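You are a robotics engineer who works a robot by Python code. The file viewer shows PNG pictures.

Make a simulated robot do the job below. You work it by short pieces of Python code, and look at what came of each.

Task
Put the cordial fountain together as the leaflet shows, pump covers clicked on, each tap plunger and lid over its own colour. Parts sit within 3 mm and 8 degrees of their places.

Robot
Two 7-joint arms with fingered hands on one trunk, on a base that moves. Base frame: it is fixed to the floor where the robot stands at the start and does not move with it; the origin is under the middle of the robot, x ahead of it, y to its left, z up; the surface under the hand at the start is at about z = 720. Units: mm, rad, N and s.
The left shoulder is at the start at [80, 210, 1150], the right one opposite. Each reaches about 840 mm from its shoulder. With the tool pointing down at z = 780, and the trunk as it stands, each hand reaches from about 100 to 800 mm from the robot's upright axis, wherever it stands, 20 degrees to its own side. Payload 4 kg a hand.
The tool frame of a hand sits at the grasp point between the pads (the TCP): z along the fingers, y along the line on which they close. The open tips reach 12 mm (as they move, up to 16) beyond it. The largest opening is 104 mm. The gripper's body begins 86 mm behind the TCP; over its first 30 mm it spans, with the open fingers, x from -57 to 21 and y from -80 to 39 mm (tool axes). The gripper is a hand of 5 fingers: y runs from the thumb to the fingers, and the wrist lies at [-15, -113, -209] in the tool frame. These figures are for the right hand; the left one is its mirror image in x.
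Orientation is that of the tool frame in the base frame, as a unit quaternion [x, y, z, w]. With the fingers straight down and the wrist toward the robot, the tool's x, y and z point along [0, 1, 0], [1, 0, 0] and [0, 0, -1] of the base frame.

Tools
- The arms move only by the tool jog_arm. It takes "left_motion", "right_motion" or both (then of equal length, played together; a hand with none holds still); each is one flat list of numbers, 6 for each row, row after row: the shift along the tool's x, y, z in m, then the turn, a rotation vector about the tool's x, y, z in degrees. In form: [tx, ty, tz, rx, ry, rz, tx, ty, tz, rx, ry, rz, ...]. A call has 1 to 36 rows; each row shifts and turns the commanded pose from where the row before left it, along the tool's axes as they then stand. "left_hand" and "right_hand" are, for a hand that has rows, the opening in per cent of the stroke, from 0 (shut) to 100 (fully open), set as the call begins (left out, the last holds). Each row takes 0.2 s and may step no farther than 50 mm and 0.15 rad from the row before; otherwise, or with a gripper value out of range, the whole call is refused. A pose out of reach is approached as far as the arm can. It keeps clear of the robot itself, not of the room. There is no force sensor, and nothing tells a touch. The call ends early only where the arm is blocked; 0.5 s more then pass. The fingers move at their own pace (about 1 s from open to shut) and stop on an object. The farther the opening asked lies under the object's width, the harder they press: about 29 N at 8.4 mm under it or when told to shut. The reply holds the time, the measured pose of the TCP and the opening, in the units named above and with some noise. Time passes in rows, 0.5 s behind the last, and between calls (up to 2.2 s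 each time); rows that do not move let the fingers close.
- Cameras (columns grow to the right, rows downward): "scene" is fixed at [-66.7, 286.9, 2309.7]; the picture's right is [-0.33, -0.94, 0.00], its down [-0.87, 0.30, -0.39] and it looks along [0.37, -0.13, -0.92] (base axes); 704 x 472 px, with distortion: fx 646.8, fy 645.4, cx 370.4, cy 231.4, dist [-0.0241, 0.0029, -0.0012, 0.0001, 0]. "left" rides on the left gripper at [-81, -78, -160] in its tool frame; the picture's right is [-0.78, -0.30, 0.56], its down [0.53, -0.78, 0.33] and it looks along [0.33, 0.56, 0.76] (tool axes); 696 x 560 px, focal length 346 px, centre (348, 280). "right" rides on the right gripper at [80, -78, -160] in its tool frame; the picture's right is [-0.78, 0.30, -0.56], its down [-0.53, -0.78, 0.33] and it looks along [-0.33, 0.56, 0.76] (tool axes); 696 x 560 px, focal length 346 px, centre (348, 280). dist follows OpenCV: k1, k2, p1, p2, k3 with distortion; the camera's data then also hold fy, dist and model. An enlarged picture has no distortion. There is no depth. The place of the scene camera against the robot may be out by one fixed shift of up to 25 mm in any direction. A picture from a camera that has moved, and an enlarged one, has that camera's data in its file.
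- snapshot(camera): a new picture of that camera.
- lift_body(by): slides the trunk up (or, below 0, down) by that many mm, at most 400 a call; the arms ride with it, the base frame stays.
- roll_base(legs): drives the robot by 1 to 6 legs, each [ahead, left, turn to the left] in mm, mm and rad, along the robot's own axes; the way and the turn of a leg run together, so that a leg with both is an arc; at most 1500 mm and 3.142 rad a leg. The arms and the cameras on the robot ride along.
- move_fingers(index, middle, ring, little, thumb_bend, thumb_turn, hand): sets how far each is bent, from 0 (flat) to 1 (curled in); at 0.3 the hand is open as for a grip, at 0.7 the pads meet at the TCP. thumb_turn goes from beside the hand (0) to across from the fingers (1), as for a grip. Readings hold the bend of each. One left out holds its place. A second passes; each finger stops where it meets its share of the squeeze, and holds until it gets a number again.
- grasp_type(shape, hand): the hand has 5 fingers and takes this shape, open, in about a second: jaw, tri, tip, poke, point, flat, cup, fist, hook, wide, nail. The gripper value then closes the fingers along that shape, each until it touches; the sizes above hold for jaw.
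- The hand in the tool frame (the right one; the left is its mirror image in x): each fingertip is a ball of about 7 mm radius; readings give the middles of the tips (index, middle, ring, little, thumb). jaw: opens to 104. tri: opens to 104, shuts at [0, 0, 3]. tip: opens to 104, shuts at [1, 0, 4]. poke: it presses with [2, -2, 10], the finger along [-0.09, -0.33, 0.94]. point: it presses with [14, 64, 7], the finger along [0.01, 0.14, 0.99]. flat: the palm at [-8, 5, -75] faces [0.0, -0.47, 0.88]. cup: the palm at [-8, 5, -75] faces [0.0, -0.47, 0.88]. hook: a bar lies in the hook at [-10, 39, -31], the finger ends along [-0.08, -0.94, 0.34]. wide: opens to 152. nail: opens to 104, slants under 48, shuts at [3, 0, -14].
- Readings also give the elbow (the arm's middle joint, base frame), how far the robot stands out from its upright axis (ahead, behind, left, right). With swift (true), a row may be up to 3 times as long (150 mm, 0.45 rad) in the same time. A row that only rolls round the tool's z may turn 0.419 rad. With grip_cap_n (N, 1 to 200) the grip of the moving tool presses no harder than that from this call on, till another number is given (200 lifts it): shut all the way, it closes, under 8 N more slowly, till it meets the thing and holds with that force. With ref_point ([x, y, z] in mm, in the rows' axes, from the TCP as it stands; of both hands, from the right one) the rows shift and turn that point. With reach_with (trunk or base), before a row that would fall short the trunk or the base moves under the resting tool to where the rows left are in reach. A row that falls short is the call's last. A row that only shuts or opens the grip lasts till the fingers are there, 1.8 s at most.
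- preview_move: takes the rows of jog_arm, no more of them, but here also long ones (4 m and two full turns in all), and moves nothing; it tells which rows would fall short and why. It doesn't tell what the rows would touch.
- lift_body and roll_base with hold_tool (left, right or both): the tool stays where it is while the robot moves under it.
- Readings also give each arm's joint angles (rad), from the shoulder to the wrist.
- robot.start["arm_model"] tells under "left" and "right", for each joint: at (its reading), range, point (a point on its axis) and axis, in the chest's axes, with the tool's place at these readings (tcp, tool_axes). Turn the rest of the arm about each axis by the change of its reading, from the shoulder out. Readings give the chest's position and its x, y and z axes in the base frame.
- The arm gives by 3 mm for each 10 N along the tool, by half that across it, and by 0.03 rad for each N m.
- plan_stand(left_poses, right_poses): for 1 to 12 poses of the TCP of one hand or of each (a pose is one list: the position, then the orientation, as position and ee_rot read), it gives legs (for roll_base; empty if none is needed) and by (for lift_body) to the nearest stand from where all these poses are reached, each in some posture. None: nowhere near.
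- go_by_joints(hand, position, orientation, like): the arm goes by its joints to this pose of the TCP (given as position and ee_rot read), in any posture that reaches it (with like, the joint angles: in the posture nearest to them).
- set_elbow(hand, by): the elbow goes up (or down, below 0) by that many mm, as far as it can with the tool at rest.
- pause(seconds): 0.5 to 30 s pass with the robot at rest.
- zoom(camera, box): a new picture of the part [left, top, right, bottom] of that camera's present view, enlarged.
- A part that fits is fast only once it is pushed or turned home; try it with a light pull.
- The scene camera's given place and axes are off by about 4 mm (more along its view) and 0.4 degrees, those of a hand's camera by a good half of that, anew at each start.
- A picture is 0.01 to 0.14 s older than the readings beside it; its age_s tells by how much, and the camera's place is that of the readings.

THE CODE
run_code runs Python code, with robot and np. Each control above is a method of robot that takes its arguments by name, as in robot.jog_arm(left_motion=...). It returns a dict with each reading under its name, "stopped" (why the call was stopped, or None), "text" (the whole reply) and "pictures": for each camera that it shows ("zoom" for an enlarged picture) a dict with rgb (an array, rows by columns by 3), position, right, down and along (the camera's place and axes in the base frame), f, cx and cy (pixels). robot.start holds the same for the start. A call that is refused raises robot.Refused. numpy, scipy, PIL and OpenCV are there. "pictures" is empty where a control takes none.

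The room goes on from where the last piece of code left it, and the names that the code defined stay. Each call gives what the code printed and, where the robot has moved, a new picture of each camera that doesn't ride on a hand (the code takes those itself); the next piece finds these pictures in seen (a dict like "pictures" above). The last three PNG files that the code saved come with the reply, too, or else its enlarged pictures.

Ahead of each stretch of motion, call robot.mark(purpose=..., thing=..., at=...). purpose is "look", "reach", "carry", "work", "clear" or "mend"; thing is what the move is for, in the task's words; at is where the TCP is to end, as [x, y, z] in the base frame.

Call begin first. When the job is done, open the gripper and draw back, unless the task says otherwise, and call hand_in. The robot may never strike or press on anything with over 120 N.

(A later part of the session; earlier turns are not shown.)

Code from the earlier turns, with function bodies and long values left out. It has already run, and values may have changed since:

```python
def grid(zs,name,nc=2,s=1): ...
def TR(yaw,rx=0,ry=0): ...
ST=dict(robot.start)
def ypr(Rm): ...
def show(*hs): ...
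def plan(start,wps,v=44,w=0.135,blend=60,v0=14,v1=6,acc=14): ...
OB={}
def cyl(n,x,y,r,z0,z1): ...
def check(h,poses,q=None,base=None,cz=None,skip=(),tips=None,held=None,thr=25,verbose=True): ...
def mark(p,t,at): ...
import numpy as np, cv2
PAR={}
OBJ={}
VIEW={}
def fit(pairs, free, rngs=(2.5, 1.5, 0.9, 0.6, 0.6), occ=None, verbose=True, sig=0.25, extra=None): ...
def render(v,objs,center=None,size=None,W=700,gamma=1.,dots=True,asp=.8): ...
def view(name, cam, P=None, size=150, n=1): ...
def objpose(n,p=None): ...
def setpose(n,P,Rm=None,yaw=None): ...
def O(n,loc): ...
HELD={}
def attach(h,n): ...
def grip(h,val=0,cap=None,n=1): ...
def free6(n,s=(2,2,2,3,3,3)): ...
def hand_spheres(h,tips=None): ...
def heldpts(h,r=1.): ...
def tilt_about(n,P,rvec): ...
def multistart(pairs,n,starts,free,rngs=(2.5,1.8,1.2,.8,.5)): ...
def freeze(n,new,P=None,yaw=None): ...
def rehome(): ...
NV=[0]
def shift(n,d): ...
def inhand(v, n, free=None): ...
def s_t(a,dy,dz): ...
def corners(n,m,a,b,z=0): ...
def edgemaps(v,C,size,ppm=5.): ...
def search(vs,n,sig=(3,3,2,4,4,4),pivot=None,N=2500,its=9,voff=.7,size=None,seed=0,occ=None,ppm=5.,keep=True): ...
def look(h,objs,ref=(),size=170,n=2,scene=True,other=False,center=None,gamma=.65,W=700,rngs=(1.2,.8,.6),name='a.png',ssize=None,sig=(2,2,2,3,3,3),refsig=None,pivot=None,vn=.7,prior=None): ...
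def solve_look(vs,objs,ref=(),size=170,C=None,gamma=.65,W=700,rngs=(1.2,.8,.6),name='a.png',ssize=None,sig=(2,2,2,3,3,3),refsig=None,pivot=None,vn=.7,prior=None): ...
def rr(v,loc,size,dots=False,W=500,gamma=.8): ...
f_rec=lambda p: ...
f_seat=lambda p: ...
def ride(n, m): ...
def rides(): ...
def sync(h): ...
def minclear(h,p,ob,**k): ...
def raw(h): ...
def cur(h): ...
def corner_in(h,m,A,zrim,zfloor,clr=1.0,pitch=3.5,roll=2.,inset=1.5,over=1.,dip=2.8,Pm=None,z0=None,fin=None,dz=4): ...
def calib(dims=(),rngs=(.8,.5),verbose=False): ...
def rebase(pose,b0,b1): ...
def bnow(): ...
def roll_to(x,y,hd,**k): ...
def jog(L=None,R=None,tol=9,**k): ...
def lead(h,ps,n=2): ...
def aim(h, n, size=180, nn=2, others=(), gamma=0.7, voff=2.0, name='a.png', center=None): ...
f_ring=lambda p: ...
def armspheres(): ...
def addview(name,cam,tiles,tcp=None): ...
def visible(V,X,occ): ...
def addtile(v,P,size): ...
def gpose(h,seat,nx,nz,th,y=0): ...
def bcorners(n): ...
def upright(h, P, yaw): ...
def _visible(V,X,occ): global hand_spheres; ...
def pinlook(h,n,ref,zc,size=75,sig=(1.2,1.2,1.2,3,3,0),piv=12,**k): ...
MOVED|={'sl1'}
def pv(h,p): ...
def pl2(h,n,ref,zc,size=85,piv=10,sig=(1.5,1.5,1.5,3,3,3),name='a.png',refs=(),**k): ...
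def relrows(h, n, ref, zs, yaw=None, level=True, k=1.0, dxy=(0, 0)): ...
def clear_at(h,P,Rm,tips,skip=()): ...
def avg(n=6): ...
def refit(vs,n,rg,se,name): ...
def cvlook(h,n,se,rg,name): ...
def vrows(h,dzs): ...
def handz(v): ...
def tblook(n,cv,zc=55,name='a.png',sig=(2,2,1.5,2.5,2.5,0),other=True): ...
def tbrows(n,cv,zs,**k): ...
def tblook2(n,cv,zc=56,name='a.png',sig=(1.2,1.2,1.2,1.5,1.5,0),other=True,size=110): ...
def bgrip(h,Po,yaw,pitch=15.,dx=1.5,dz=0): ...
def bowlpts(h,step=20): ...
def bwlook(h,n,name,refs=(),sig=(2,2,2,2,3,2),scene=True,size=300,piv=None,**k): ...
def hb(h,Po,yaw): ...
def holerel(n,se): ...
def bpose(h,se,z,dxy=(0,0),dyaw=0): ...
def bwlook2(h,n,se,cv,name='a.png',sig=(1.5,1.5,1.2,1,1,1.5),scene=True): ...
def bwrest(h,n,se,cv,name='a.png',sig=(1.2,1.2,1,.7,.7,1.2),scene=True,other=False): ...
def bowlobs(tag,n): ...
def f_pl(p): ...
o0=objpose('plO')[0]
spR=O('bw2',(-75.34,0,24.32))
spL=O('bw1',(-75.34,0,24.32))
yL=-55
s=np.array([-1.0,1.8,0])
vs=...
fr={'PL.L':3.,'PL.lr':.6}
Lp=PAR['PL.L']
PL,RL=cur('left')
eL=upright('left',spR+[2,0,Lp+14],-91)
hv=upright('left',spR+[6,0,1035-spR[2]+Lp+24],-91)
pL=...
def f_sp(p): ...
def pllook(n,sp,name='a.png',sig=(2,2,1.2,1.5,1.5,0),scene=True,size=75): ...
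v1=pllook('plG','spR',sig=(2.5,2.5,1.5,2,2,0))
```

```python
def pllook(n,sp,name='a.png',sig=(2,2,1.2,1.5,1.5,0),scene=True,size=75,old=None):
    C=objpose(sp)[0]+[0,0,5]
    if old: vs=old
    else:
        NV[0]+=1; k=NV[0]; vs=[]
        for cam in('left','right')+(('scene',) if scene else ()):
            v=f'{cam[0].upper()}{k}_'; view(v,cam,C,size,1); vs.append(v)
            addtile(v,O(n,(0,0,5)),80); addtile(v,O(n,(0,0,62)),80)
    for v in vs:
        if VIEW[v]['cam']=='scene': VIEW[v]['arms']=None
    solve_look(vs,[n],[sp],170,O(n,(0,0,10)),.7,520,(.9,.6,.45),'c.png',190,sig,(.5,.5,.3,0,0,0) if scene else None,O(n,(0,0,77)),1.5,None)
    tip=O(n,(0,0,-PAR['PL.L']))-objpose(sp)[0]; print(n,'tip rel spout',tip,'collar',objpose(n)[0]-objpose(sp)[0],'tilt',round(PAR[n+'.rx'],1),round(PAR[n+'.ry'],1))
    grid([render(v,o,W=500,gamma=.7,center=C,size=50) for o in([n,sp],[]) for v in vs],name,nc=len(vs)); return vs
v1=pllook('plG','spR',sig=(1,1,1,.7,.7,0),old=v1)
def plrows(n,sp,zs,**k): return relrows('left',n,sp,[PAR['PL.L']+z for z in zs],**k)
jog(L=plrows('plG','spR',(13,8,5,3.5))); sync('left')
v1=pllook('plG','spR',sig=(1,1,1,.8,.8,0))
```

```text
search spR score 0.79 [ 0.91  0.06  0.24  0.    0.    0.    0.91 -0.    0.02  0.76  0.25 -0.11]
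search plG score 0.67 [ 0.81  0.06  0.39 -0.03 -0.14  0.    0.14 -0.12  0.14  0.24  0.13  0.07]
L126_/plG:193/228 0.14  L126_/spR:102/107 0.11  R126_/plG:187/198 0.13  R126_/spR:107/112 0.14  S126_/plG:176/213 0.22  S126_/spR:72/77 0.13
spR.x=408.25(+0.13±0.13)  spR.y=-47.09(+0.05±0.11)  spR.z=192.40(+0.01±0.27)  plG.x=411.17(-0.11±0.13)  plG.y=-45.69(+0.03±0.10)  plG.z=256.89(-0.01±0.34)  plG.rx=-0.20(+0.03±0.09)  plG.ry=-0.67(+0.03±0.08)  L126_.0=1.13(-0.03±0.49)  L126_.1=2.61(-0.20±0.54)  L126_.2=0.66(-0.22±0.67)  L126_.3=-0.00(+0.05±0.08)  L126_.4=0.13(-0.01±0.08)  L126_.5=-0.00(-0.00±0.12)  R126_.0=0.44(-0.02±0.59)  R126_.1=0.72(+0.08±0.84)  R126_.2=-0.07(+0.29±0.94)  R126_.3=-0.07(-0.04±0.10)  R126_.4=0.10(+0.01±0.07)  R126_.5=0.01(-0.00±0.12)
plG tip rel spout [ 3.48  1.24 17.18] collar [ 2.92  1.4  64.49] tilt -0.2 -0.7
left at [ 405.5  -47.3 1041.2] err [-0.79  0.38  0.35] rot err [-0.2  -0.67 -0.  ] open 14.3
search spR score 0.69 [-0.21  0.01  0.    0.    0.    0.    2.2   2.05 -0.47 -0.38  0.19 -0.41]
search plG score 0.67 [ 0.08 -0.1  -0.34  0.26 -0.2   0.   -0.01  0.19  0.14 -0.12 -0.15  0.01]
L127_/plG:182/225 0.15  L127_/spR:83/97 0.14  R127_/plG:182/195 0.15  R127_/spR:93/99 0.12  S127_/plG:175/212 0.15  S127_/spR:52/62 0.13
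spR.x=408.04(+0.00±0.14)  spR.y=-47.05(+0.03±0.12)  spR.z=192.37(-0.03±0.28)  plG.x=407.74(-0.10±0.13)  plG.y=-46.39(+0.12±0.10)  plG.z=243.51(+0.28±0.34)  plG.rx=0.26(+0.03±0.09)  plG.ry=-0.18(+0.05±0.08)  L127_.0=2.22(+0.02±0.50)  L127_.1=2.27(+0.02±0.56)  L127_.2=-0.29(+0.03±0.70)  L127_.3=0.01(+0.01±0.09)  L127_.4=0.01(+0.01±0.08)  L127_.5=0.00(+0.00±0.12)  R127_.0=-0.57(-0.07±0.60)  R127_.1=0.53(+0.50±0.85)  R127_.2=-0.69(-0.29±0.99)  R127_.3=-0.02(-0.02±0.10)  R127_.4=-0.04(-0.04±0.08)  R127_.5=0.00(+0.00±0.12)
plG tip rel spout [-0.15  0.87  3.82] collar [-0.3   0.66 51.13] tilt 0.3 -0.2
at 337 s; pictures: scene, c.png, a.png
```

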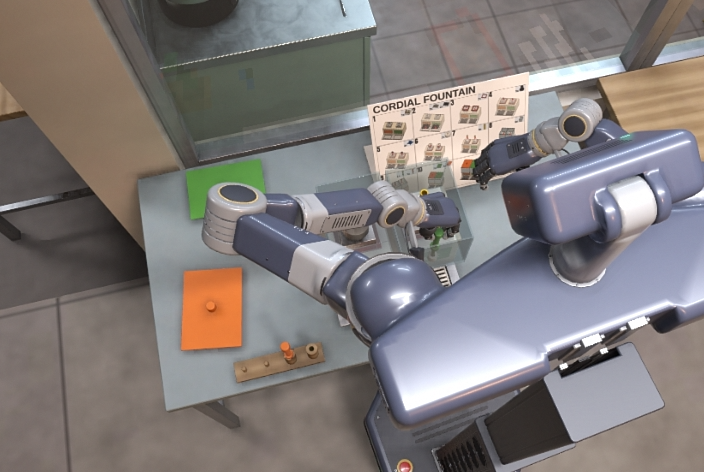

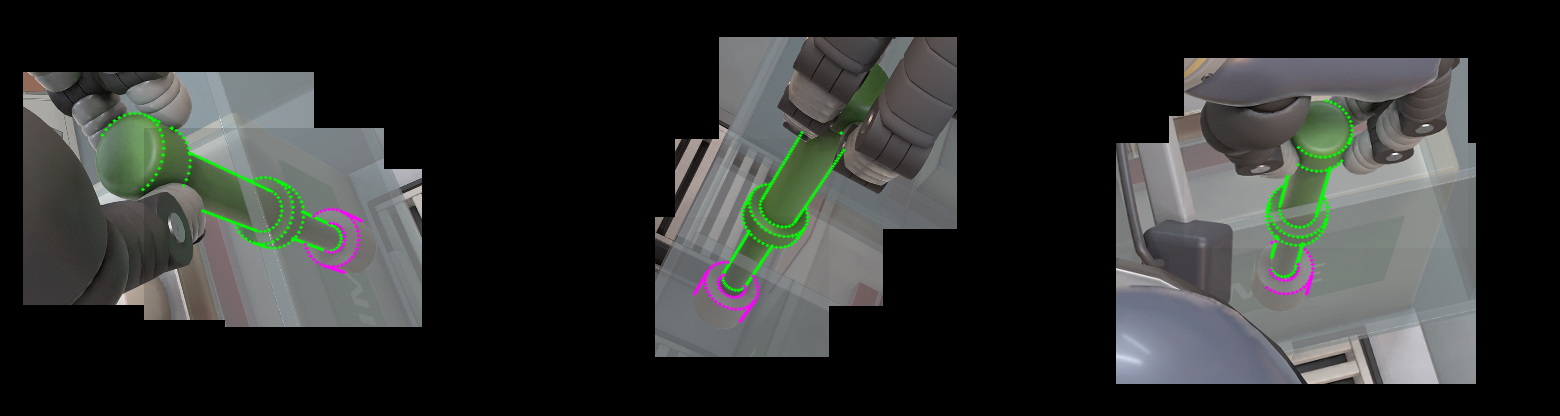

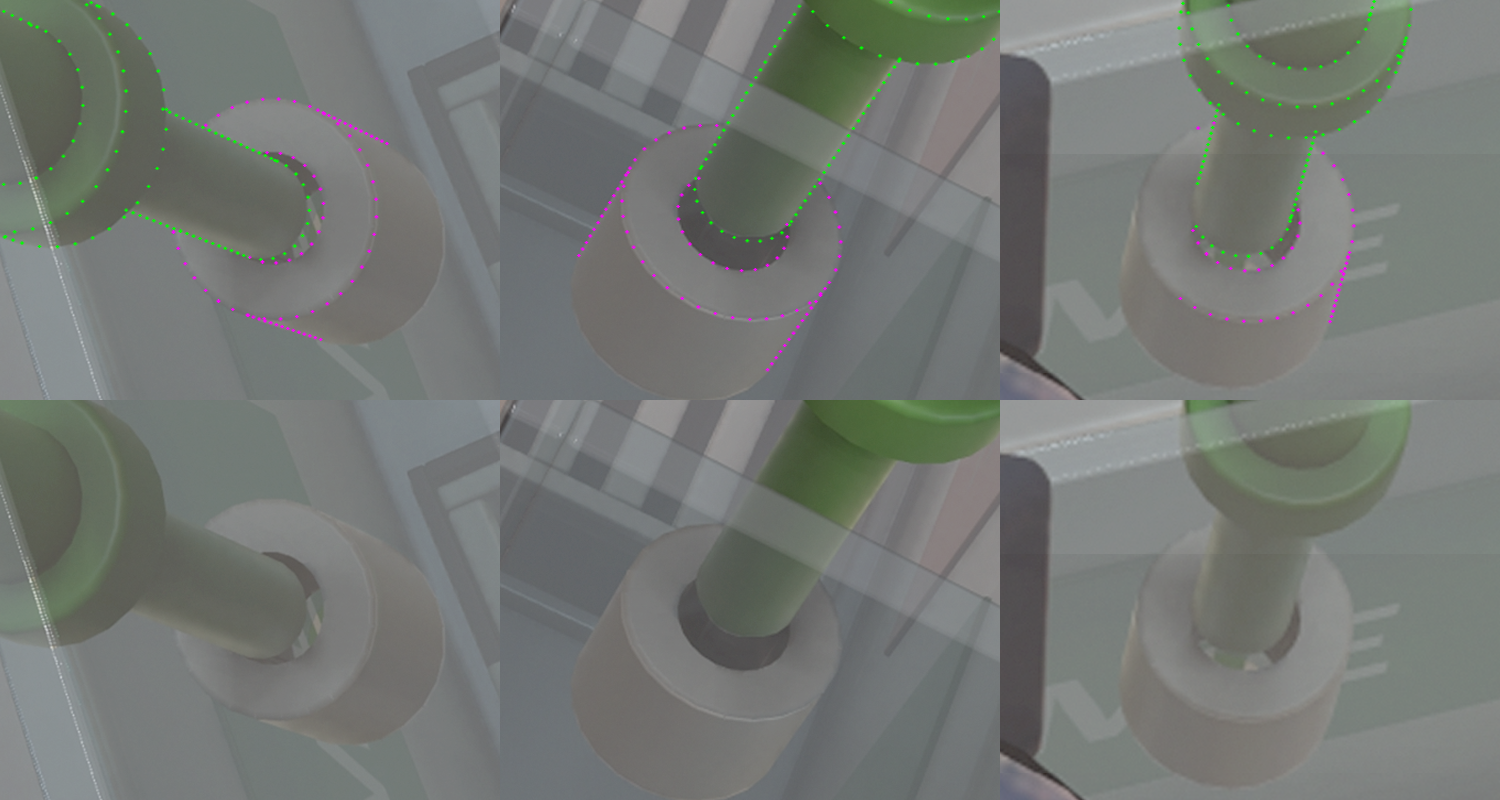

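```python
jog(L=plrows('plG','spR',(3.2,2,.6,-1,-2.5,-4))); sync('left')
v1=pllook('plG','spR',sig=(1,1,1.5,.8,.8,0)); print(objpose('spR')[0])
```

```text
left at [ 407.   -46.3 1033.8] err [0.96 1.31 0.41] rot err [ 0.26 -0.18 -0.  ] open 12.9
search spR score 0.72 [-0.02 -0.55  0.07  0.    0.    0.    1.31  1.53 -0.18 -0.36  0.68 -0.49]
search plG score 0.63 [-0.55 -1.24 -1.63 -0.5   0.14  0.   -0.15 -0.07  0.02 -0.01 -0.3   0.08]
L128_/plG:181/217 0.17  L128_/spR:78/96 0.12  R128_/plG:169/185 0.14  R128_/spR:84/97 0.12  S128_/plG:176/215 0.16  S128_/spR:57/70 0.15
spR.x=408.08(+0.06±0.14)  spR.y=-47.54(+0.06±0.12)  spR.z=192.44(-0.01±0.28)  plG.x=408.20(-0.04±0.13)  plG.y=-47.79(+0.05±0.10)  plG.z=234.48(+0.01±0.35)  plG.rx=-0.63(+0.00±0.09)  plG.ry=0.14(-0.00±0.09)  L128_.0=1.05(-0.11±0.50)  L128_.1=1.43(-0.03±0.57)  L128_.2=0.08(+0.23±0.70)  L128_.3=0.04(+0.04±0.09)  L128_.4=-0.02(-0.02±0.08)  L128_.5=-0.00(-0.00±0.12)  R128_.0=-0.52(-0.14±0.61)  R128_.1=0.53(+0.15±0.86)  R128_.2=-0.60(-0.19±1.03)  R128_.3=-0.01(-0.01±0.10)  R128_.4=-0.03(-0.03±0.08)  R128_.5=0.00(+0.00±0.12)
plG tip rel spout [ 0.01 -0.77 -5.26] collar [ 0.12 -0.25 42.05] tilt -0.6 0.1
[408.08 -47.54 911.48]
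at 339 s; pictures: scene, c.png, a.png
```

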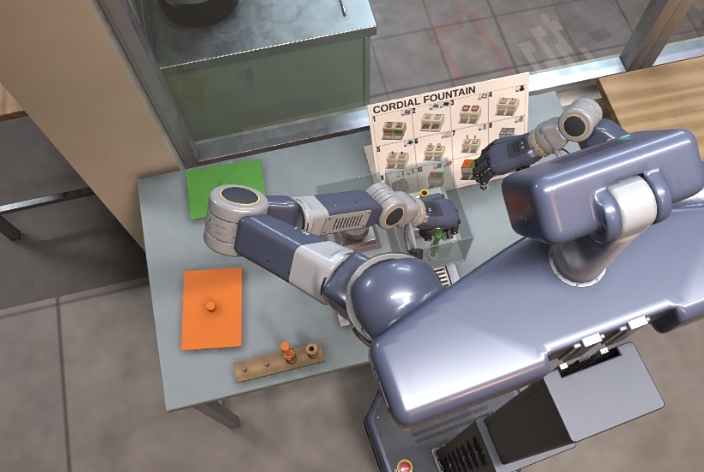

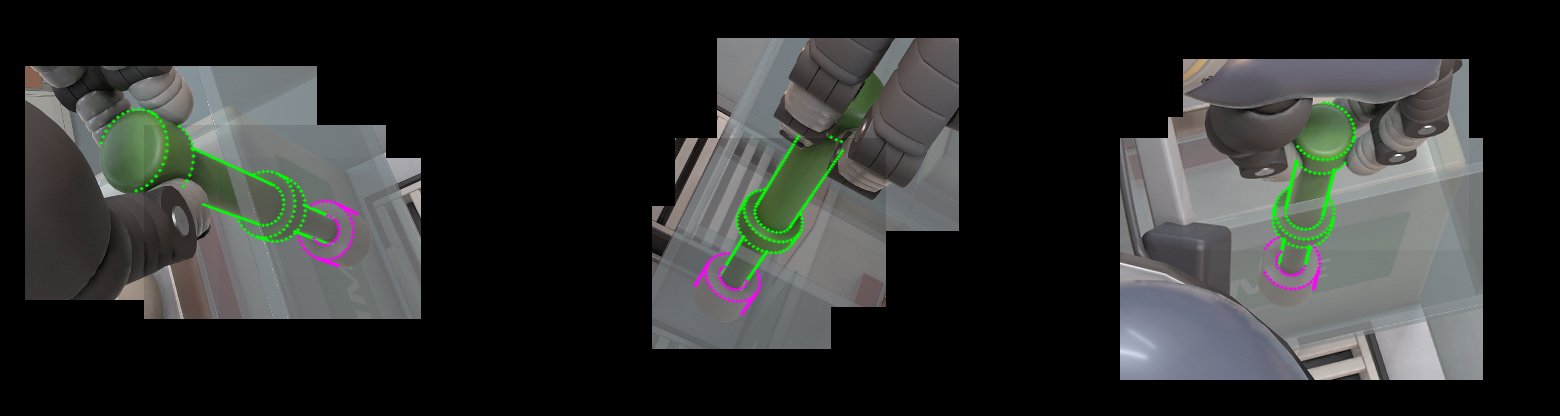

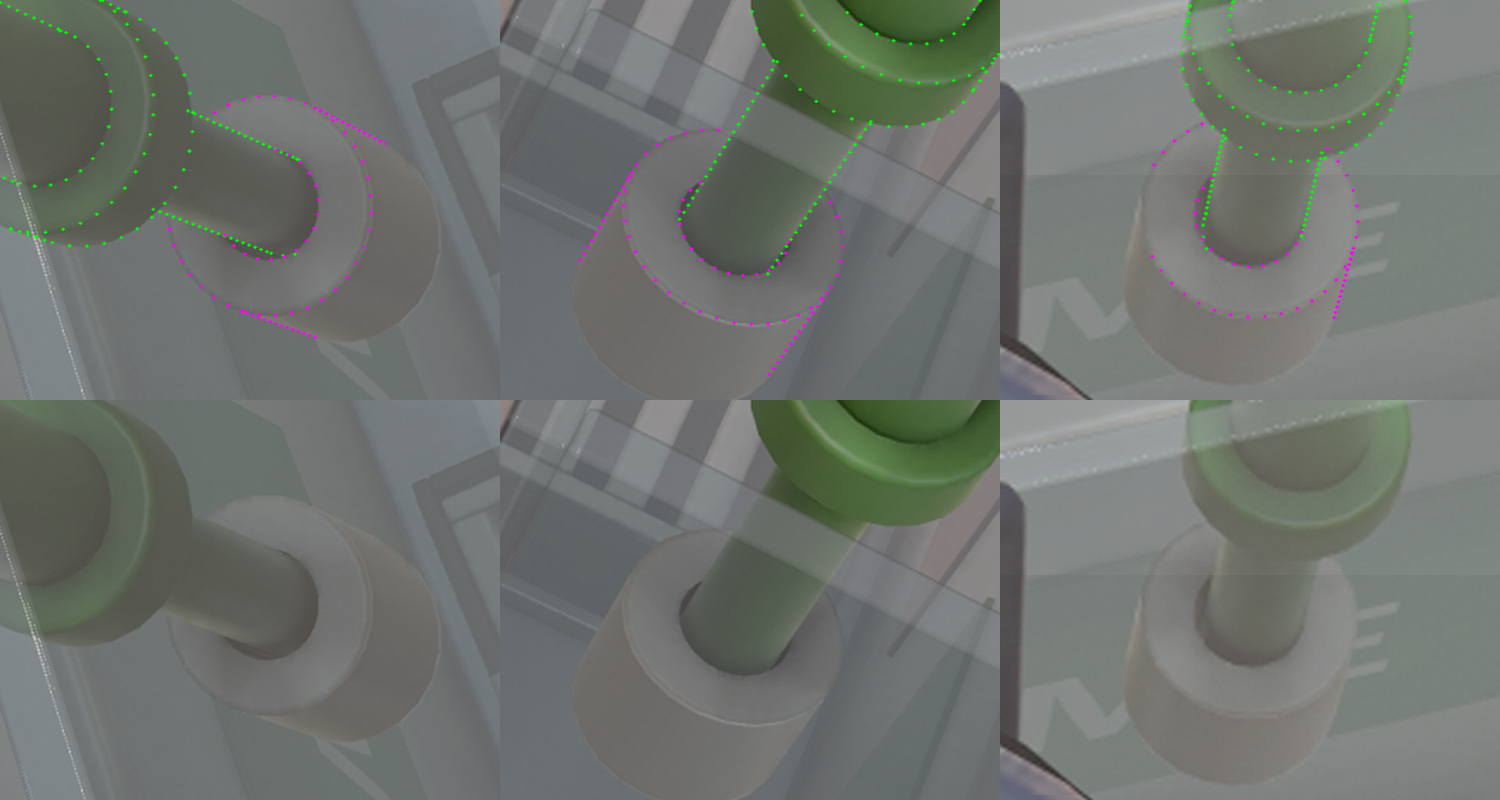

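```python
jog(L=relrows('left','plG','spR',(39,34,28,22,17.5,15),dxy=(0,0))); sync('left')
v1=pllook('plG','spR',sig=(1,1,1.5,.8,.8,0)); print(objpose('spR')[0])
P,Rm=cur('left'); C=np.array([384,-40,1035.])
view('Rw_','right',C,120,1); view('Sw_','scene',C,150,1); view('Lw_','left',C,150,1)
grid([render(v,['bw2'],W=520,gamma=.6,center=C,size=s) for v,s in(('Rw_',110),('Sw_',140),('Lw_',140))],'b.png',nc=3)
```

```text
left at [ 407.4  -48.2 1006. ] err [ 0.71 -1.27 -0.76] rot err [-0.63  0.14 -0.  ] open 12.9
search spR score 0.69 [-0.28 -0.22  0.09  0.    0.    0.    2.25  1.82 -1.69 -0.59  1.05 -0.63]
search plG score 0.61 [ 0.16  1.27  0.28 -0.58  0.24  0.    0.02 -0.06  0.29  0.3  -0.55 -0.31]
L129_/plG:137/181 0.16  L129_/spR:72/80 0.10  R129_/plG:109/145 0.14  R129_/spR:77/86 0.10  S129_/plG:135/167 0.16  S129_/spR:32/56 0.12
spR.x=408.03(+0.23±0.15)  spR.y=-47.94(-0.18±0.14)  spR.z=192.54(+0.01±0.28)  plG.x=408.60(-0.09±0.15)  plG.y=-48.18(+0.13±0.12)  plG.z=207.31(+0.35±0.36)  plG.rx=-0.66(-0.09±0.13)  plG.ry=0.09(-0.11±0.11)  L129_.0=2.12(-0.14±0.52)  L129_.1=1.76(-0.01±0.58)  L129_.2=-1.13(+0.27±0.77)  L129_.3=0.03(+0.03±0.10)  L129_.4=-0.02(-0.02±0.09)  L129_.5=-0.00(-0.00±0.12)  R129_.0=-0.20(+0.09±0.68)  R129_.1=0.68(+0.18±0.89)  R129_.2=-0.94(-0.00±1.12)  R129_.3=0.02(+0.02±0.11)  R129_.4=0.02(+0.02±0.10)  R129_.5=-0.00(-0.00±0.12)
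plG tip rel spout [  0.49  -0.78 -32.54] collar [ 0.57 -0.24 14.77] tilt -0.7 0.1
[408.03 -47.94 911.58]
at 341 s; pictures: scene, c.png, a.png, b.png
```

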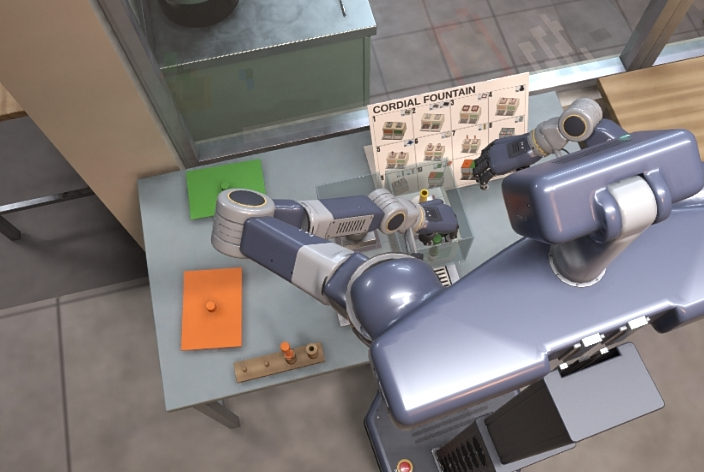

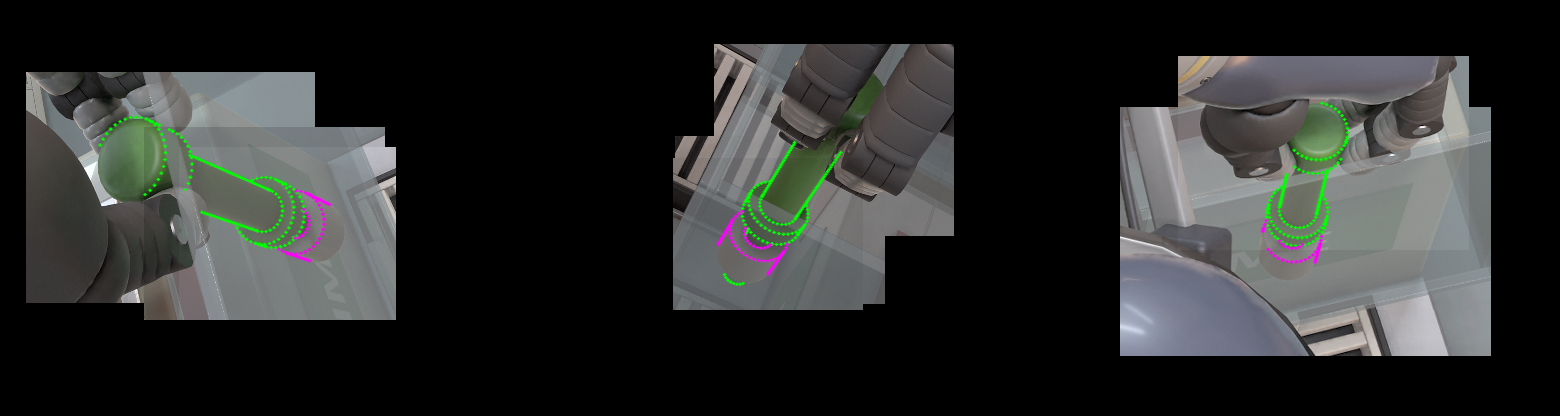

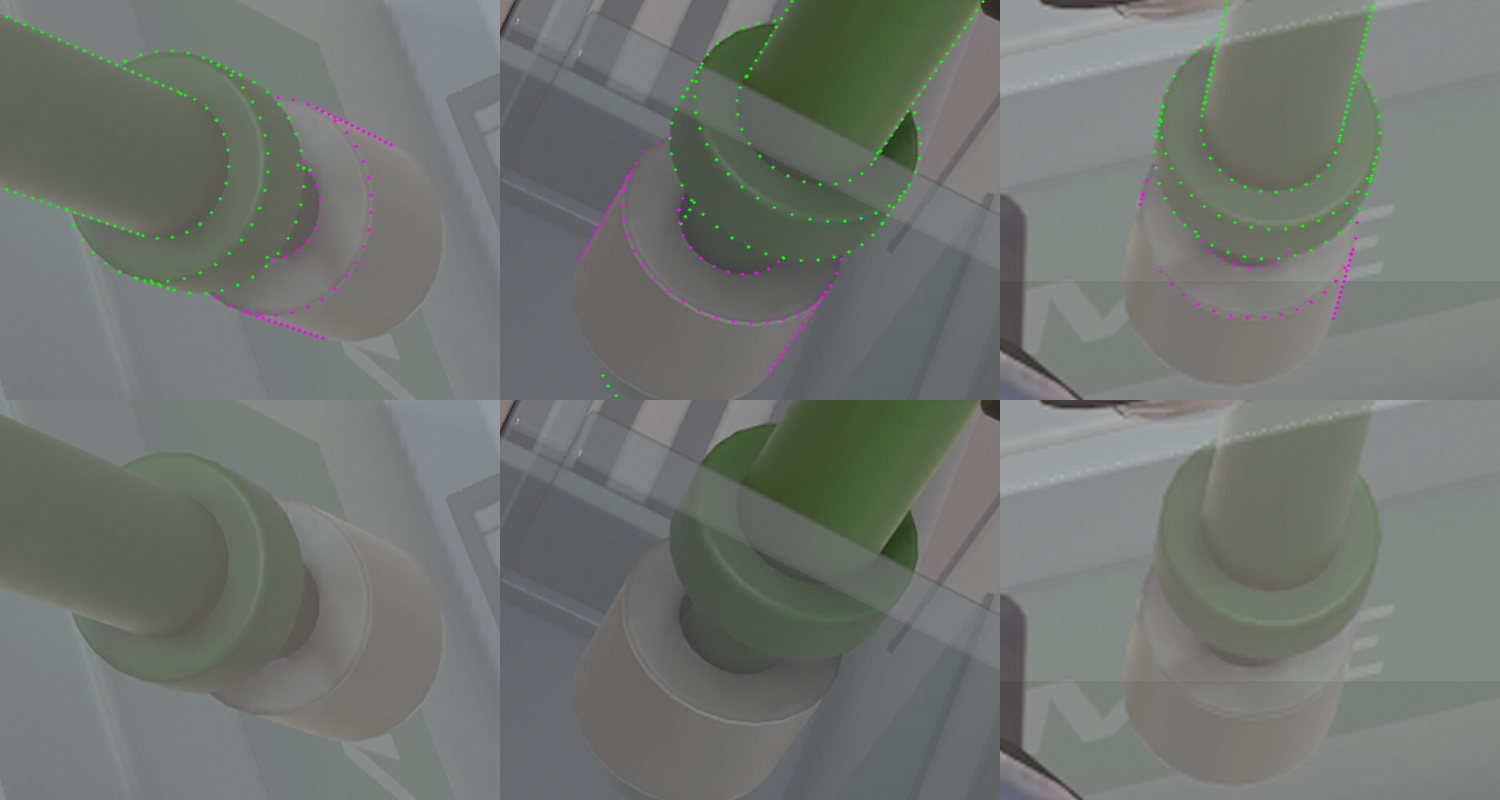

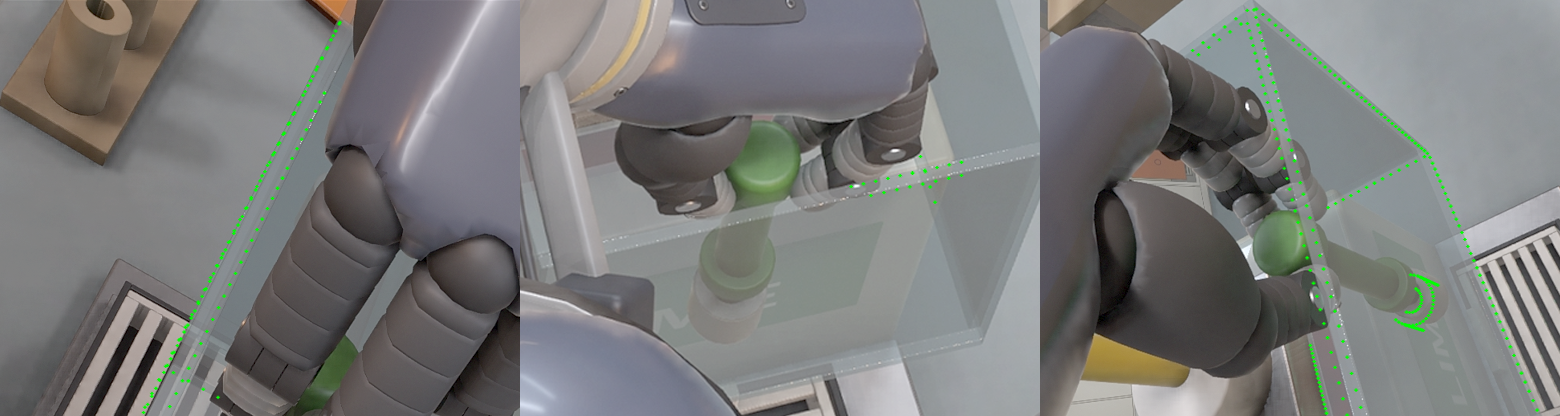

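```python
jog(L=relrows('left','plG','spR',(11,7,4,2,1.2),dxy=(0.2,0),k=.6,level=False)); sync('left')
mark('clear','green plunger',cur('left')[0]+[0,0,70])
grip('left',32); HELD.pop('left')
setpose('plG',objpose('spR')[0],yaw=0)
v1=pllook('plG','spR',sig=(.6,.6,1,.8,.8,0)); print(objpose('spR')[0]); show('left')
```

```text
left at [404.9 -48.3 992.1] err [-2.28 -0.24 -0.33] rot err [-0. -0.  0.] open 12.9
left open 31.9 tips [[-8.9, 23.7, 3.6], [9.3, 23.6, 4.1], [25.4, -5.7, -56.7], [37.1, -8.1, -64.1], [0.5, -25.2, 3.1]] at [404.9 -48.3 992.1]
search spR score 0.79 [-0.4  -0.07  0.07  0.    0.    0.    1.42  0.56 -0.01 -0.86  0.52 -0.42]
search plG score 0.68 [-0.46  0.13 -0.52 -0.23 -0.11  0.   -0.11  0.37  0.28  0.52 -0.31 -0.13]
L130_/plG:167/224 0.14  L130_/spR:60/63 0.10  R130_/plG:97/140 0.13  R130_/spR:59/60 0.21  S130_/plG:146/202 0.16  S130_/spR:50/64 0.15
spR.x=407.74(+0.10±0.14)  spR.y=-48.02(-0.02±0.12)  spR.z=192.51(-0.10±0.27)  plG.x=407.50(-0.22±0.14)  plG.y=-47.95(+0.17±0.12)  plG.z=192.63(+0.61±0.36)  plG.rx=-0.28(-0.05±0.11)  plG.ry=-0.24(-0.13±0.12)  L130_.0=1.09(-0.23±0.51)  L130_.1=0.92(-0.01±0.55)  L130_.2=0.70(+0.43±0.73)  L130_.3=0.01(+0.01±0.10)  L130_.4=-0.03(-0.03±0.10)  L130_.5=-0.00(-0.00±0.12)  R130_.0=-0.38(-0.03±0.72)  R130_.1=0.47(+0.26±0.90)  R130_.2=-0.48(+0.07±1.17)  R130_.3=0.02(+0.02±0.11)  R130_.4=0.04(+0.04±0.10)  R130_.5=0.00(+0.00±0.12)
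plG tip rel spout [ -0.04  -0.15 -47.19] collar [-0.24  0.07  0.12] tilt -0.3 -0.2
[407.74 -48.02 911.55]
left [404.9 -48.3 992.1] ypr [-91.08  -2.76   0.67] open 31.9 tri elbow [395.6, 329.9, 1352.4] q [0.574, 1.18, -2.279, 1.665, 1.374, -0.305, -0.494]
t 343.6 base [88.8, -50.6, 0.007] chest z 1457.4
at 344 s; pictures: scene, c.png, a.png
```

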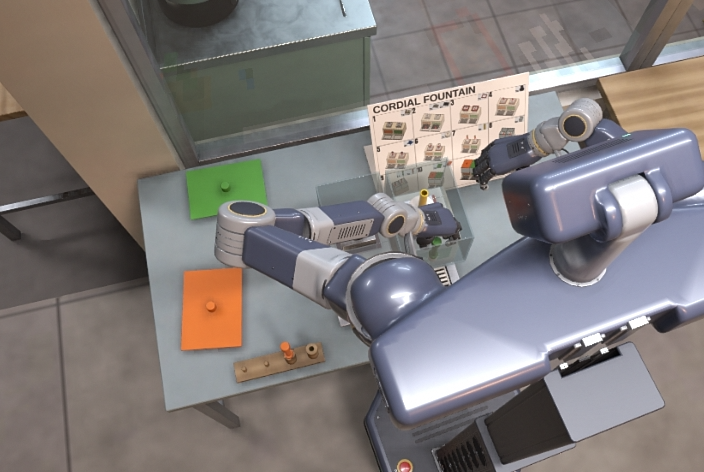

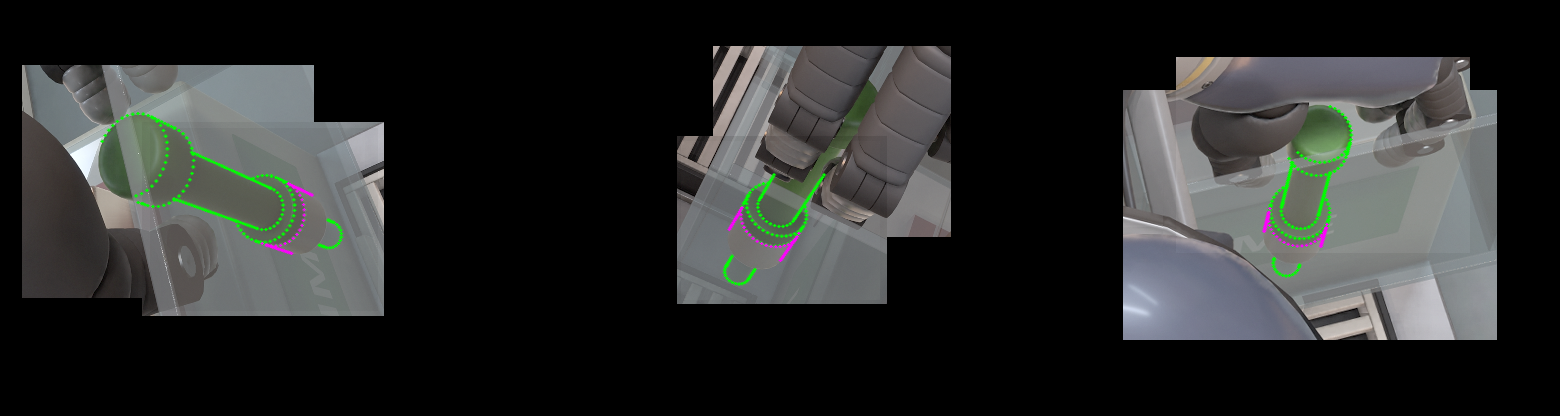

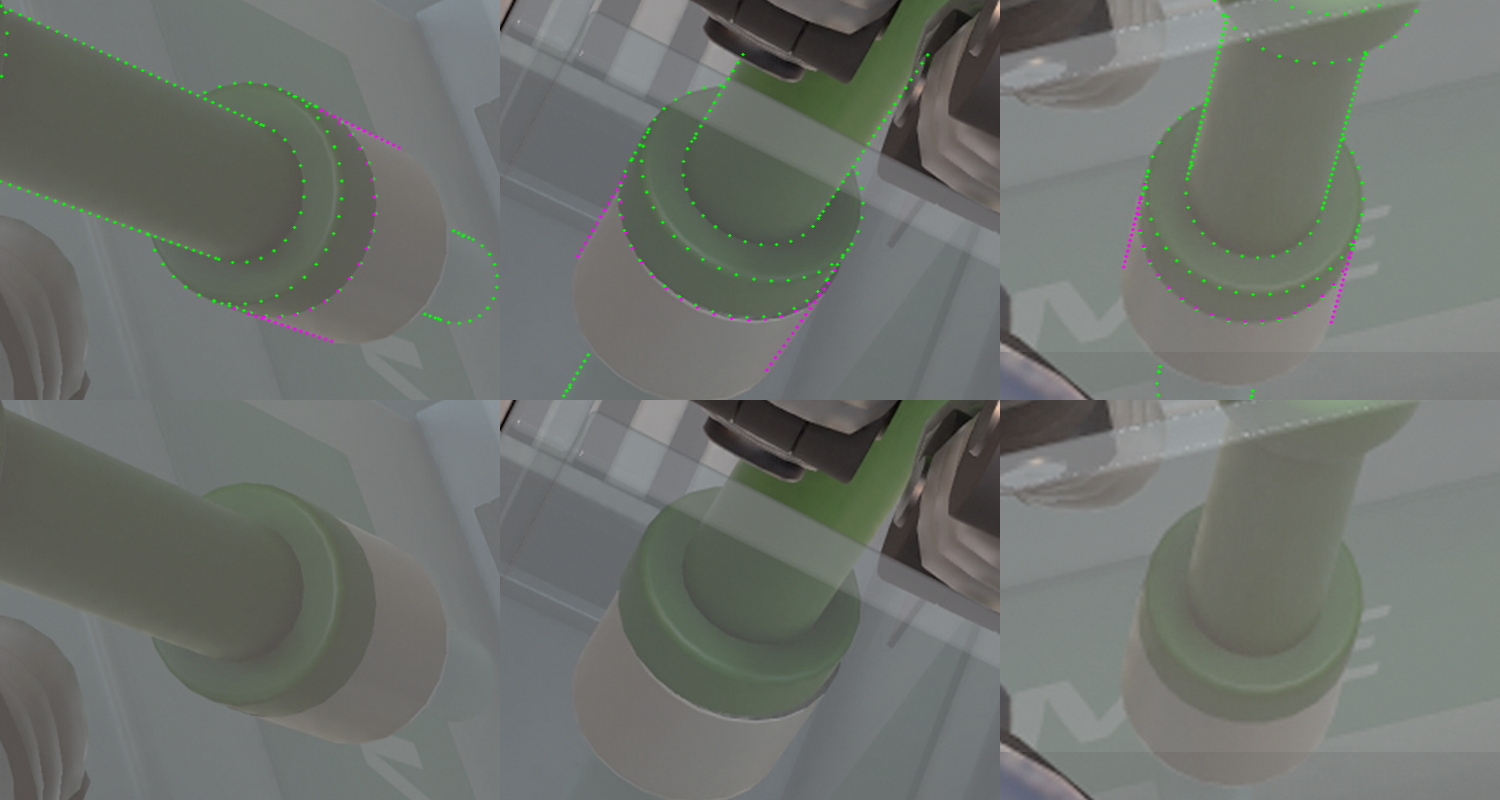

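```python
PL,RL=cur('left'); cyl('plGin',407.7,-48,11,911,996)
p0=plan(cur('left'),[(PL+[2,0,22],RL,8),(PL+[4,0,66],RL)],v=20,v0=7,acc=7,v1=20)
Rg=TR(yL,-2.5)
pL=p0+plan(p0[-1],[(PL+[4,10,92],RL,25),((385,250,1085),TR(-68,-2.5),90),(o0+[2,0,215],Rg,45),(o0+[0,0,116],Rg)],v0=24)
check('left',pL,skip=('plO',),thr=25)
mark('reach','orange plunger',o0+[0,0,80.7])
jog(L=pL,lh=35,tol=12); show('left')
PAR['PL.show']=0.
offL,vL=aim('left','plO',size=150,nn=1,name='b.png',center=o0+[0,0,50],voff=2.5); print(offL)
```

```text
left 20 rows; ik err 0.1 q_end [ 1.8   1.11 -2.46  1.21  2.43 -0.71 -2.13] elbow [  88.  425. 1337.] near {'hand/bRf': (2.5, 0, 47), 'hand/bRl': (21.8, 0, 47), 'hand/bRr': (16.3, 0, 19), 'hand/plGin': (5.7, 0, 51)}
left at [328.5 338.3 895.3] err [ 1.46 -1.13  1.18] rot err [-0.11 -0.09 -0.09] open 34.2
left [328.5 338.3 895.3] ypr [-55.03  -2.55   0.  ] open 34.2 tri elbow [79.8, 422.5, 1329.1] q [1.833, 1.093, -2.424, 1.218, 2.353, -0.726, -2.093]
t 348.0 base [88.8, -50.6, 0.007] chest z 1455.0
search plO score 0.77 [-0.65 -1.38  0.19  0.    0.    0.  ]
L131_/plO:205/217 0.15
L131_.0=0.56(-0.09±0.49)  L131_.1=1.18(-0.19±0.34)  L131_.2=-0.12(+0.07±0.53)  L131_.3=0.05(+0.05±0.07)  L131_.4=-0.01(-0.01±0.08)  L131_.5=-0.00(-0.00±0.10)
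[ 0.56  1.18 -0.12]
at 348 s; pictures: scene, b.png
```

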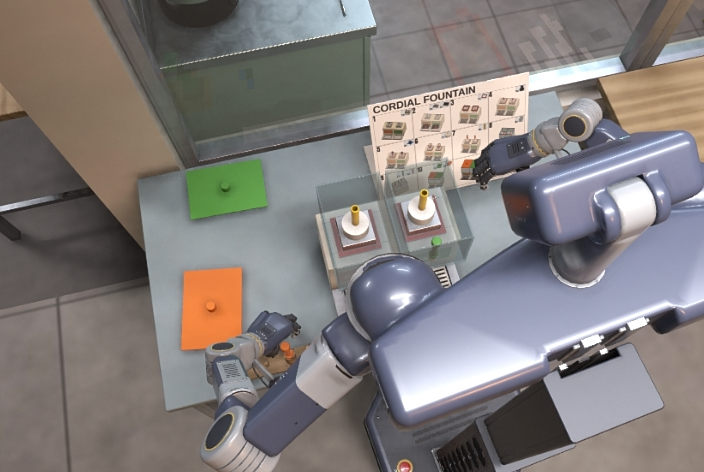

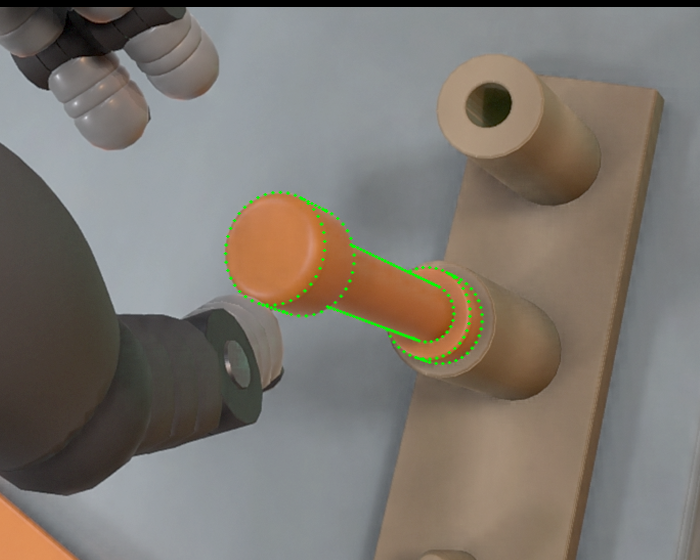

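```python
gL=o0+[0,0,77.5]-offL-Rg@[0.3,2.2,3.0]
pL=plan(cur('left'),[(gL+[0,0,18],Rg,10),(gL,Rg)],v=13,v0=8,v1=3,acc=5,w=.03)
jog(L=pL)
grip('left',0,cap=9)
vs=look('left',['plO'],size=140,n=1,scene=True,sig=(.7,.7,.7,1.5,1.5,0),name='b.png',center=o0+[0,0,45],ssize=140,pivot=o0+[0,0,-10])
attach('left','plO'); print(HELD['left'][1],HELD['left'][2][:,2])
MOVED.add('plO') if isinstance(MOVED,set) else MOVED.append('plO')
OB.pop('plO',None); PAR['PL.show']=1.
PL,RL=cur('left'); s=np.r_[(o0-O('plO',(0,0,77)))[:2],0]*.7; print('ease',s)
if np.linalg.norm(s)>3: raise RuntimeError('look first')
p0=[(PL+s*k+[0,0,z],RL) for k,z in((.7,1),(1,4),(1,10),(1,20),(1,34),(1,52))]
eL=upright('left',spL+[2,0,Lp+14],-91); hv=upright('left',spL+[6,0,1035-spL[2]+Lp+26],-91)
pL=p0+plan(p0[-1],[(PL+[10,0,230],RL,70),((385,255,1192),TR(-78,-3),60),(hv[0],hv[1],22),(eL[0]+[4,0,50],eL[1],10),eL],v=40,v1=4,acc=11,v0=26)
check('left',pL,held=heldpts('left'),thr=25); print(pv('left',pL))
```

```text
left at [326.2 342.7 858. ] err [ 1.3   2.72 -0.64] rot err [-0.04 -0.03 -0.03] open 34.2
left open 13.5 tips [[-8.4, 14.4, 3.8], [9.7, 14.1, 3.7], [24.7, -7.1, -56.4], [35.6, -8.1, -63.1], [0.2, -15.8, 2.9]] at [326.2 342.7 858.1]
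search plO score 0.65 [-0.88  0.62  0.55  0.18  0.01  0.    0.13  1.85 -0.21]
L132_/plO:190/206 0.15  S132_/plO:118/128 0.22
plO.x=326.38(+0.21±0.19)  plO.y=340.30(+0.28±0.09)  plO.z=59.69(+0.07±0.56)  plO.rx=0.27(+0.15±0.10)  plO.ry=-0.18(-0.03±0.14)  L132_.0=0.26(+0.13±0.45)  L132_.1=2.00(+0.15±0.39)  L132_.2=-0.17(+0.04±0.55)  L132_.3=0.02(+0.02±0.09)  L132_.4=-0.01(-0.01±0.09)  L132_.5=0.01(+0.01±0.11)
[-1.25 -1.41 79.38] [-0.01  0.05 -1.  ]
ease [ 0.64 -0.35  0.  ]
left 24 rows; ik err 0.0 q_end [ 0.97  1.55 -2.37  1.77  2.43 -0.48 -1.61] elbow [ 322.  418. 1461.] near {'held/table': (13.0, 0, 153), 'held/bLf': (13.1, 23, 14), 'hand/bLf': (15.4, 23, 23)}
every row is in reach
at 351 s; pictures: scene, b.png
```

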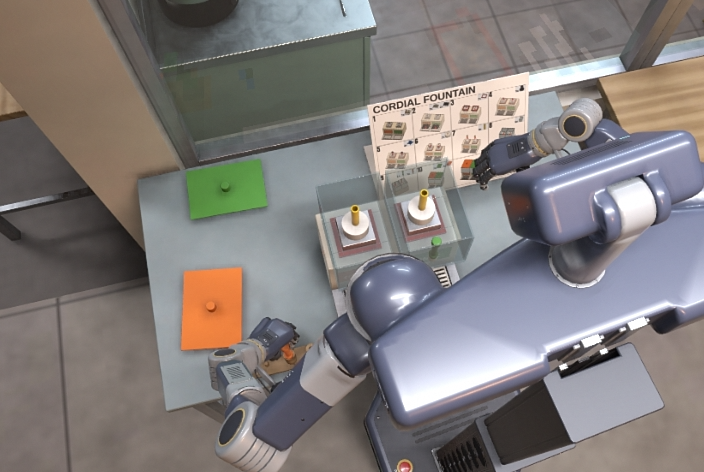

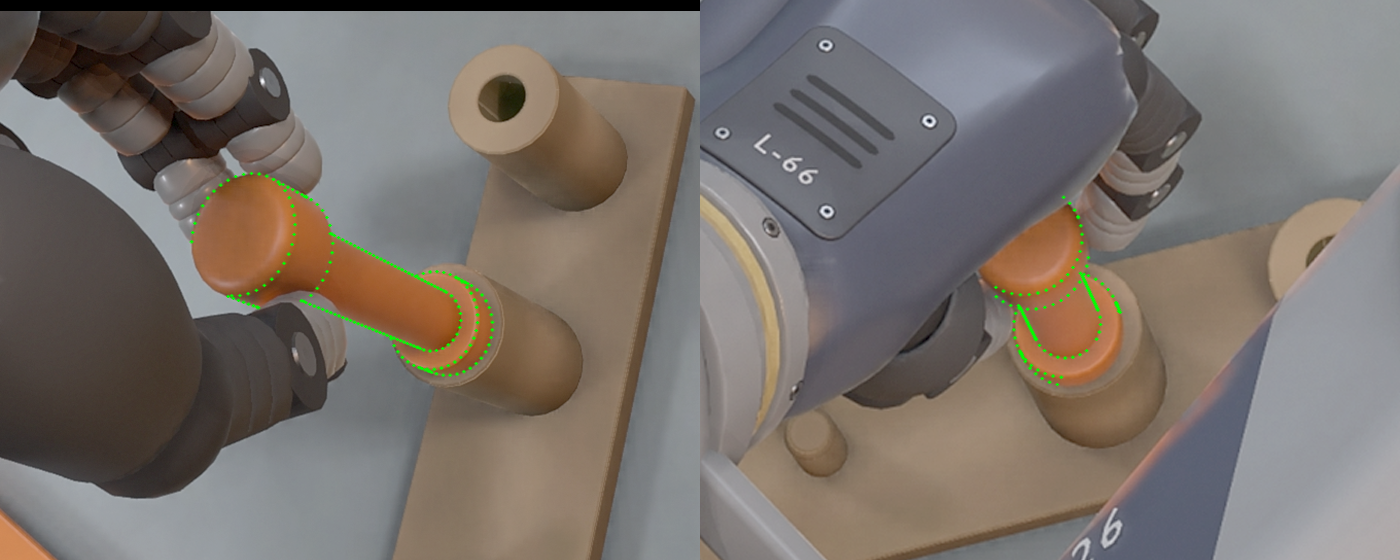

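```python
mark('carry','orange plunger',spL+[0,0,80])
jog(L=pL,tol=12); sync('left'); show('left')
v1=pllook('plO','spL',sig=(2.5,2.5,1.5,2,2,0),scene=False)
```

```text
left at [ 425.5  112.6 1052. ] err [-0.54  0.26  0.36] rot err [0.11 0.03 0.08] open 13.0
left [ 425.5  112.6 1052. ] ypr [-90.96  -2.59  -0.3 ] open 13.0 tri elbow [298.8, 431.3, 1427.8] q [1.059, 1.449, -2.271, 1.772, 2.168, -0.574, -1.431]
t 356.5 base [88.8, -50.6, 0.007] chest z 1453.7
search spL score 0.76 [ 0.    0.    0.    0.    0.    0.    1.02  0.93 -1.46  0.08  0.81 -0.89]
search plO score 0.67 [ 1.39  0.48 -0.58  0.28  1.02  0.   -0.08  0.47  0.35 -0.02 -0.03 -0.12]
L133_/plO:223/250 0.14  L133_/spL:87/100 0.11  R133_/plO:193/224 0.14  R133_/spL:71/116 0.18
plO.x=423.79(-0.02±0.13)  plO.y=110.97(-0.33±0.16)  plO.z=253.16(+0.12±0.25)  plO.rx=0.24(-0.08±0.15)  plO.ry=1.03(-0.01±0.11)  L133_.0=1.09(+0.15±0.55)  L133_.1=1.10(-0.30±0.62)  L133_.2=-0.75(+0.36±0.71)  L133_.3=0.00(+0.00±0.11)  L133_.4=0.04(+0.04±0.09)  L133_.5=-0.00(-0.00±0.12)  R133_.0=-0.04(-0.11±0.82)  R133_.1=0.79(+0.00±1.05)  R133_.2=-1.00(+0.01±0.96)  R133_.3=-0.02(-0.02±0.10)  R133_.4=-0.03(-0.03±0.09)  R133_.5=0.00(+0.00±0.11)
plO tip rel spout [ 0.6   1.03 13.92] collar [ 1.45  0.83 61.23] tilt 0.2 1.0
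at 357 s; pictures: scene, c.png, a.png
```

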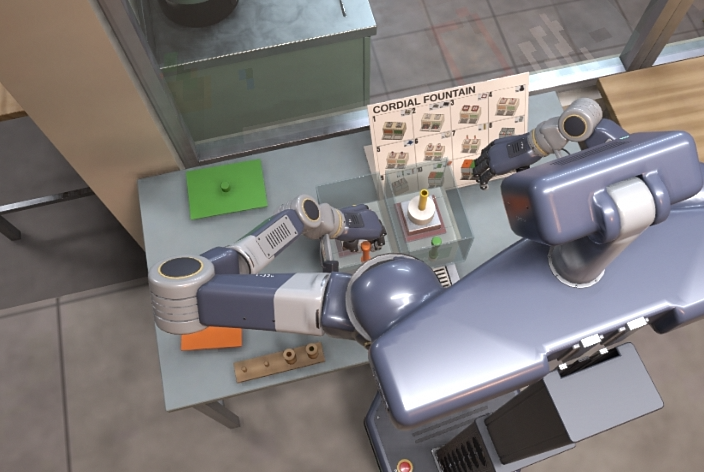

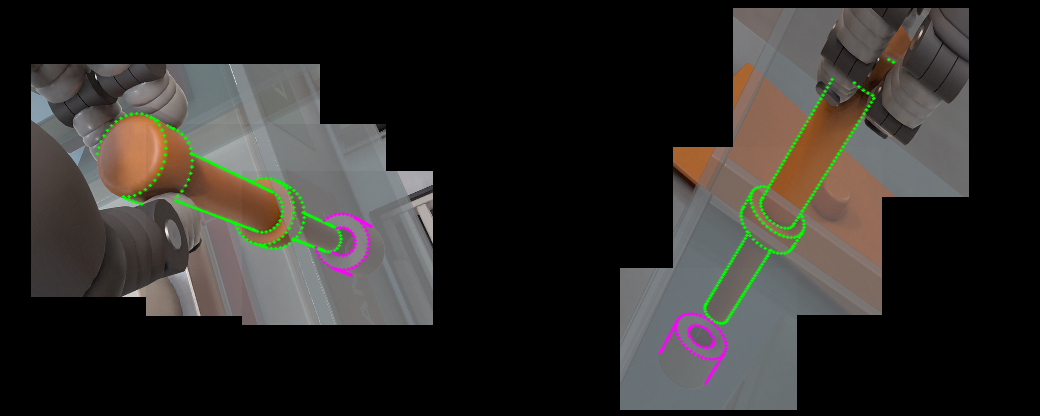

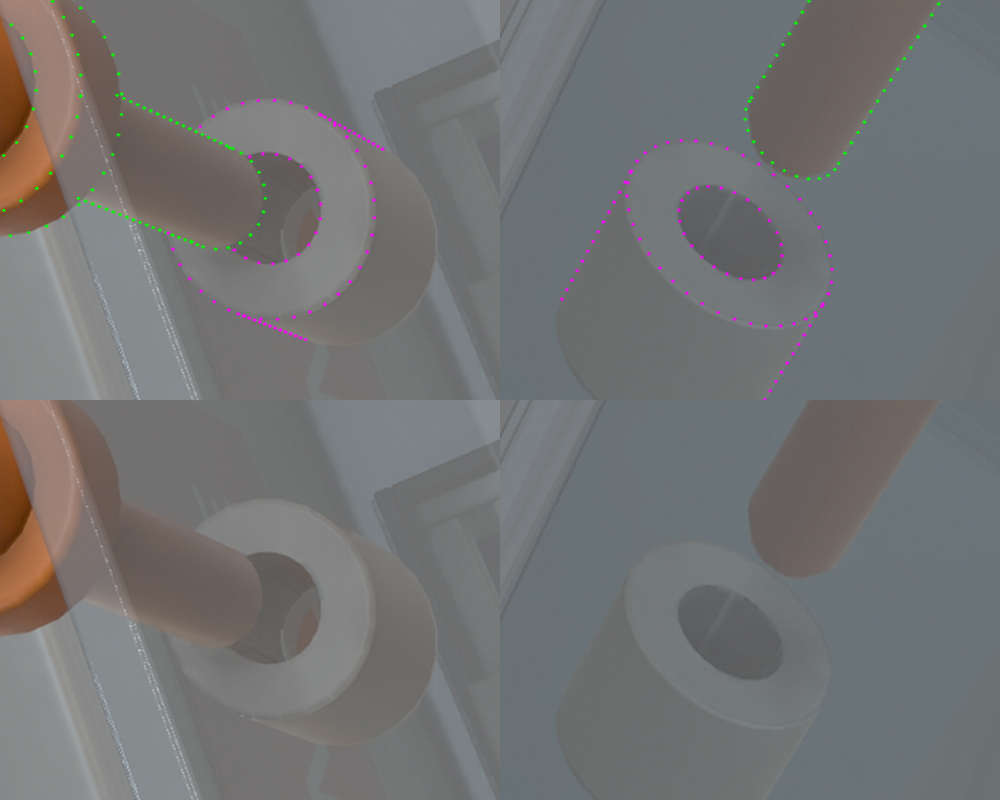

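```python
jog(L=plrows('plO','spL',(10.5,6.5,4,3))); sync('left')
v1=pllook('plO','spL',sig=(1,1,1,.8,.8,0),scene=False)
```

```text
left at [ 421.6  111.3 1038.3] err [-1.03 -0.8  -2.8 ] rot err [ 0.24  1.03 -0.  ] open 13.0
search spL score 0.74 [ 0.    0.    0.    0.    0.    0.    1.18  1.   -1.56 -0.1   0.19 -0.59]
search plO score 0.65 [ 0.39  0.07  1.61 -0.07  0.03  0.   -0.39  0.63  0.1  -0.17 -0.58 -0.47]
L134_/plO:211/243 0.15  L134_/spL:70/97 0.18  R134_/plO:149/217 0.12  R134_/spL:59/98 0.18
plO.x=421.69(+0.08±0.13)  plO.y=109.17(-0.19±0.16)  plO.z=242.03(+0.97±0.27)  plO.rx=-0.07(-0.03±0.16)  plO.ry=0.08(+0.00±0.11)  L134_.0=0.86(+0.07±0.56)  L134_.1=1.62(-0.00±0.61)  L134_.2=0.13(+1.58±0.77)  L134_.3=-0.01(-0.01±0.11)  L134_.4=0.03(+0.03±0.09)  L134_.5=0.00(+0.00±0.12)  R134_.0=-0.34(-0.06±0.82)  R134_.1=-0.18(+0.20±1.10)  R134_.2=-0.61(+0.45±1.02)  R134_.3=0.02(+0.02±0.10)  R134_.4=-0.04(-0.04±0.09)  R134_.5=0.00(+0.00±0.11)
plO tip rel spout [-0.72 -1.03  2.78] collar [-0.65 -0.97 50.09] tilt -0.1 0.1
at 358 s; pictures: scene, c.png, a.png
```

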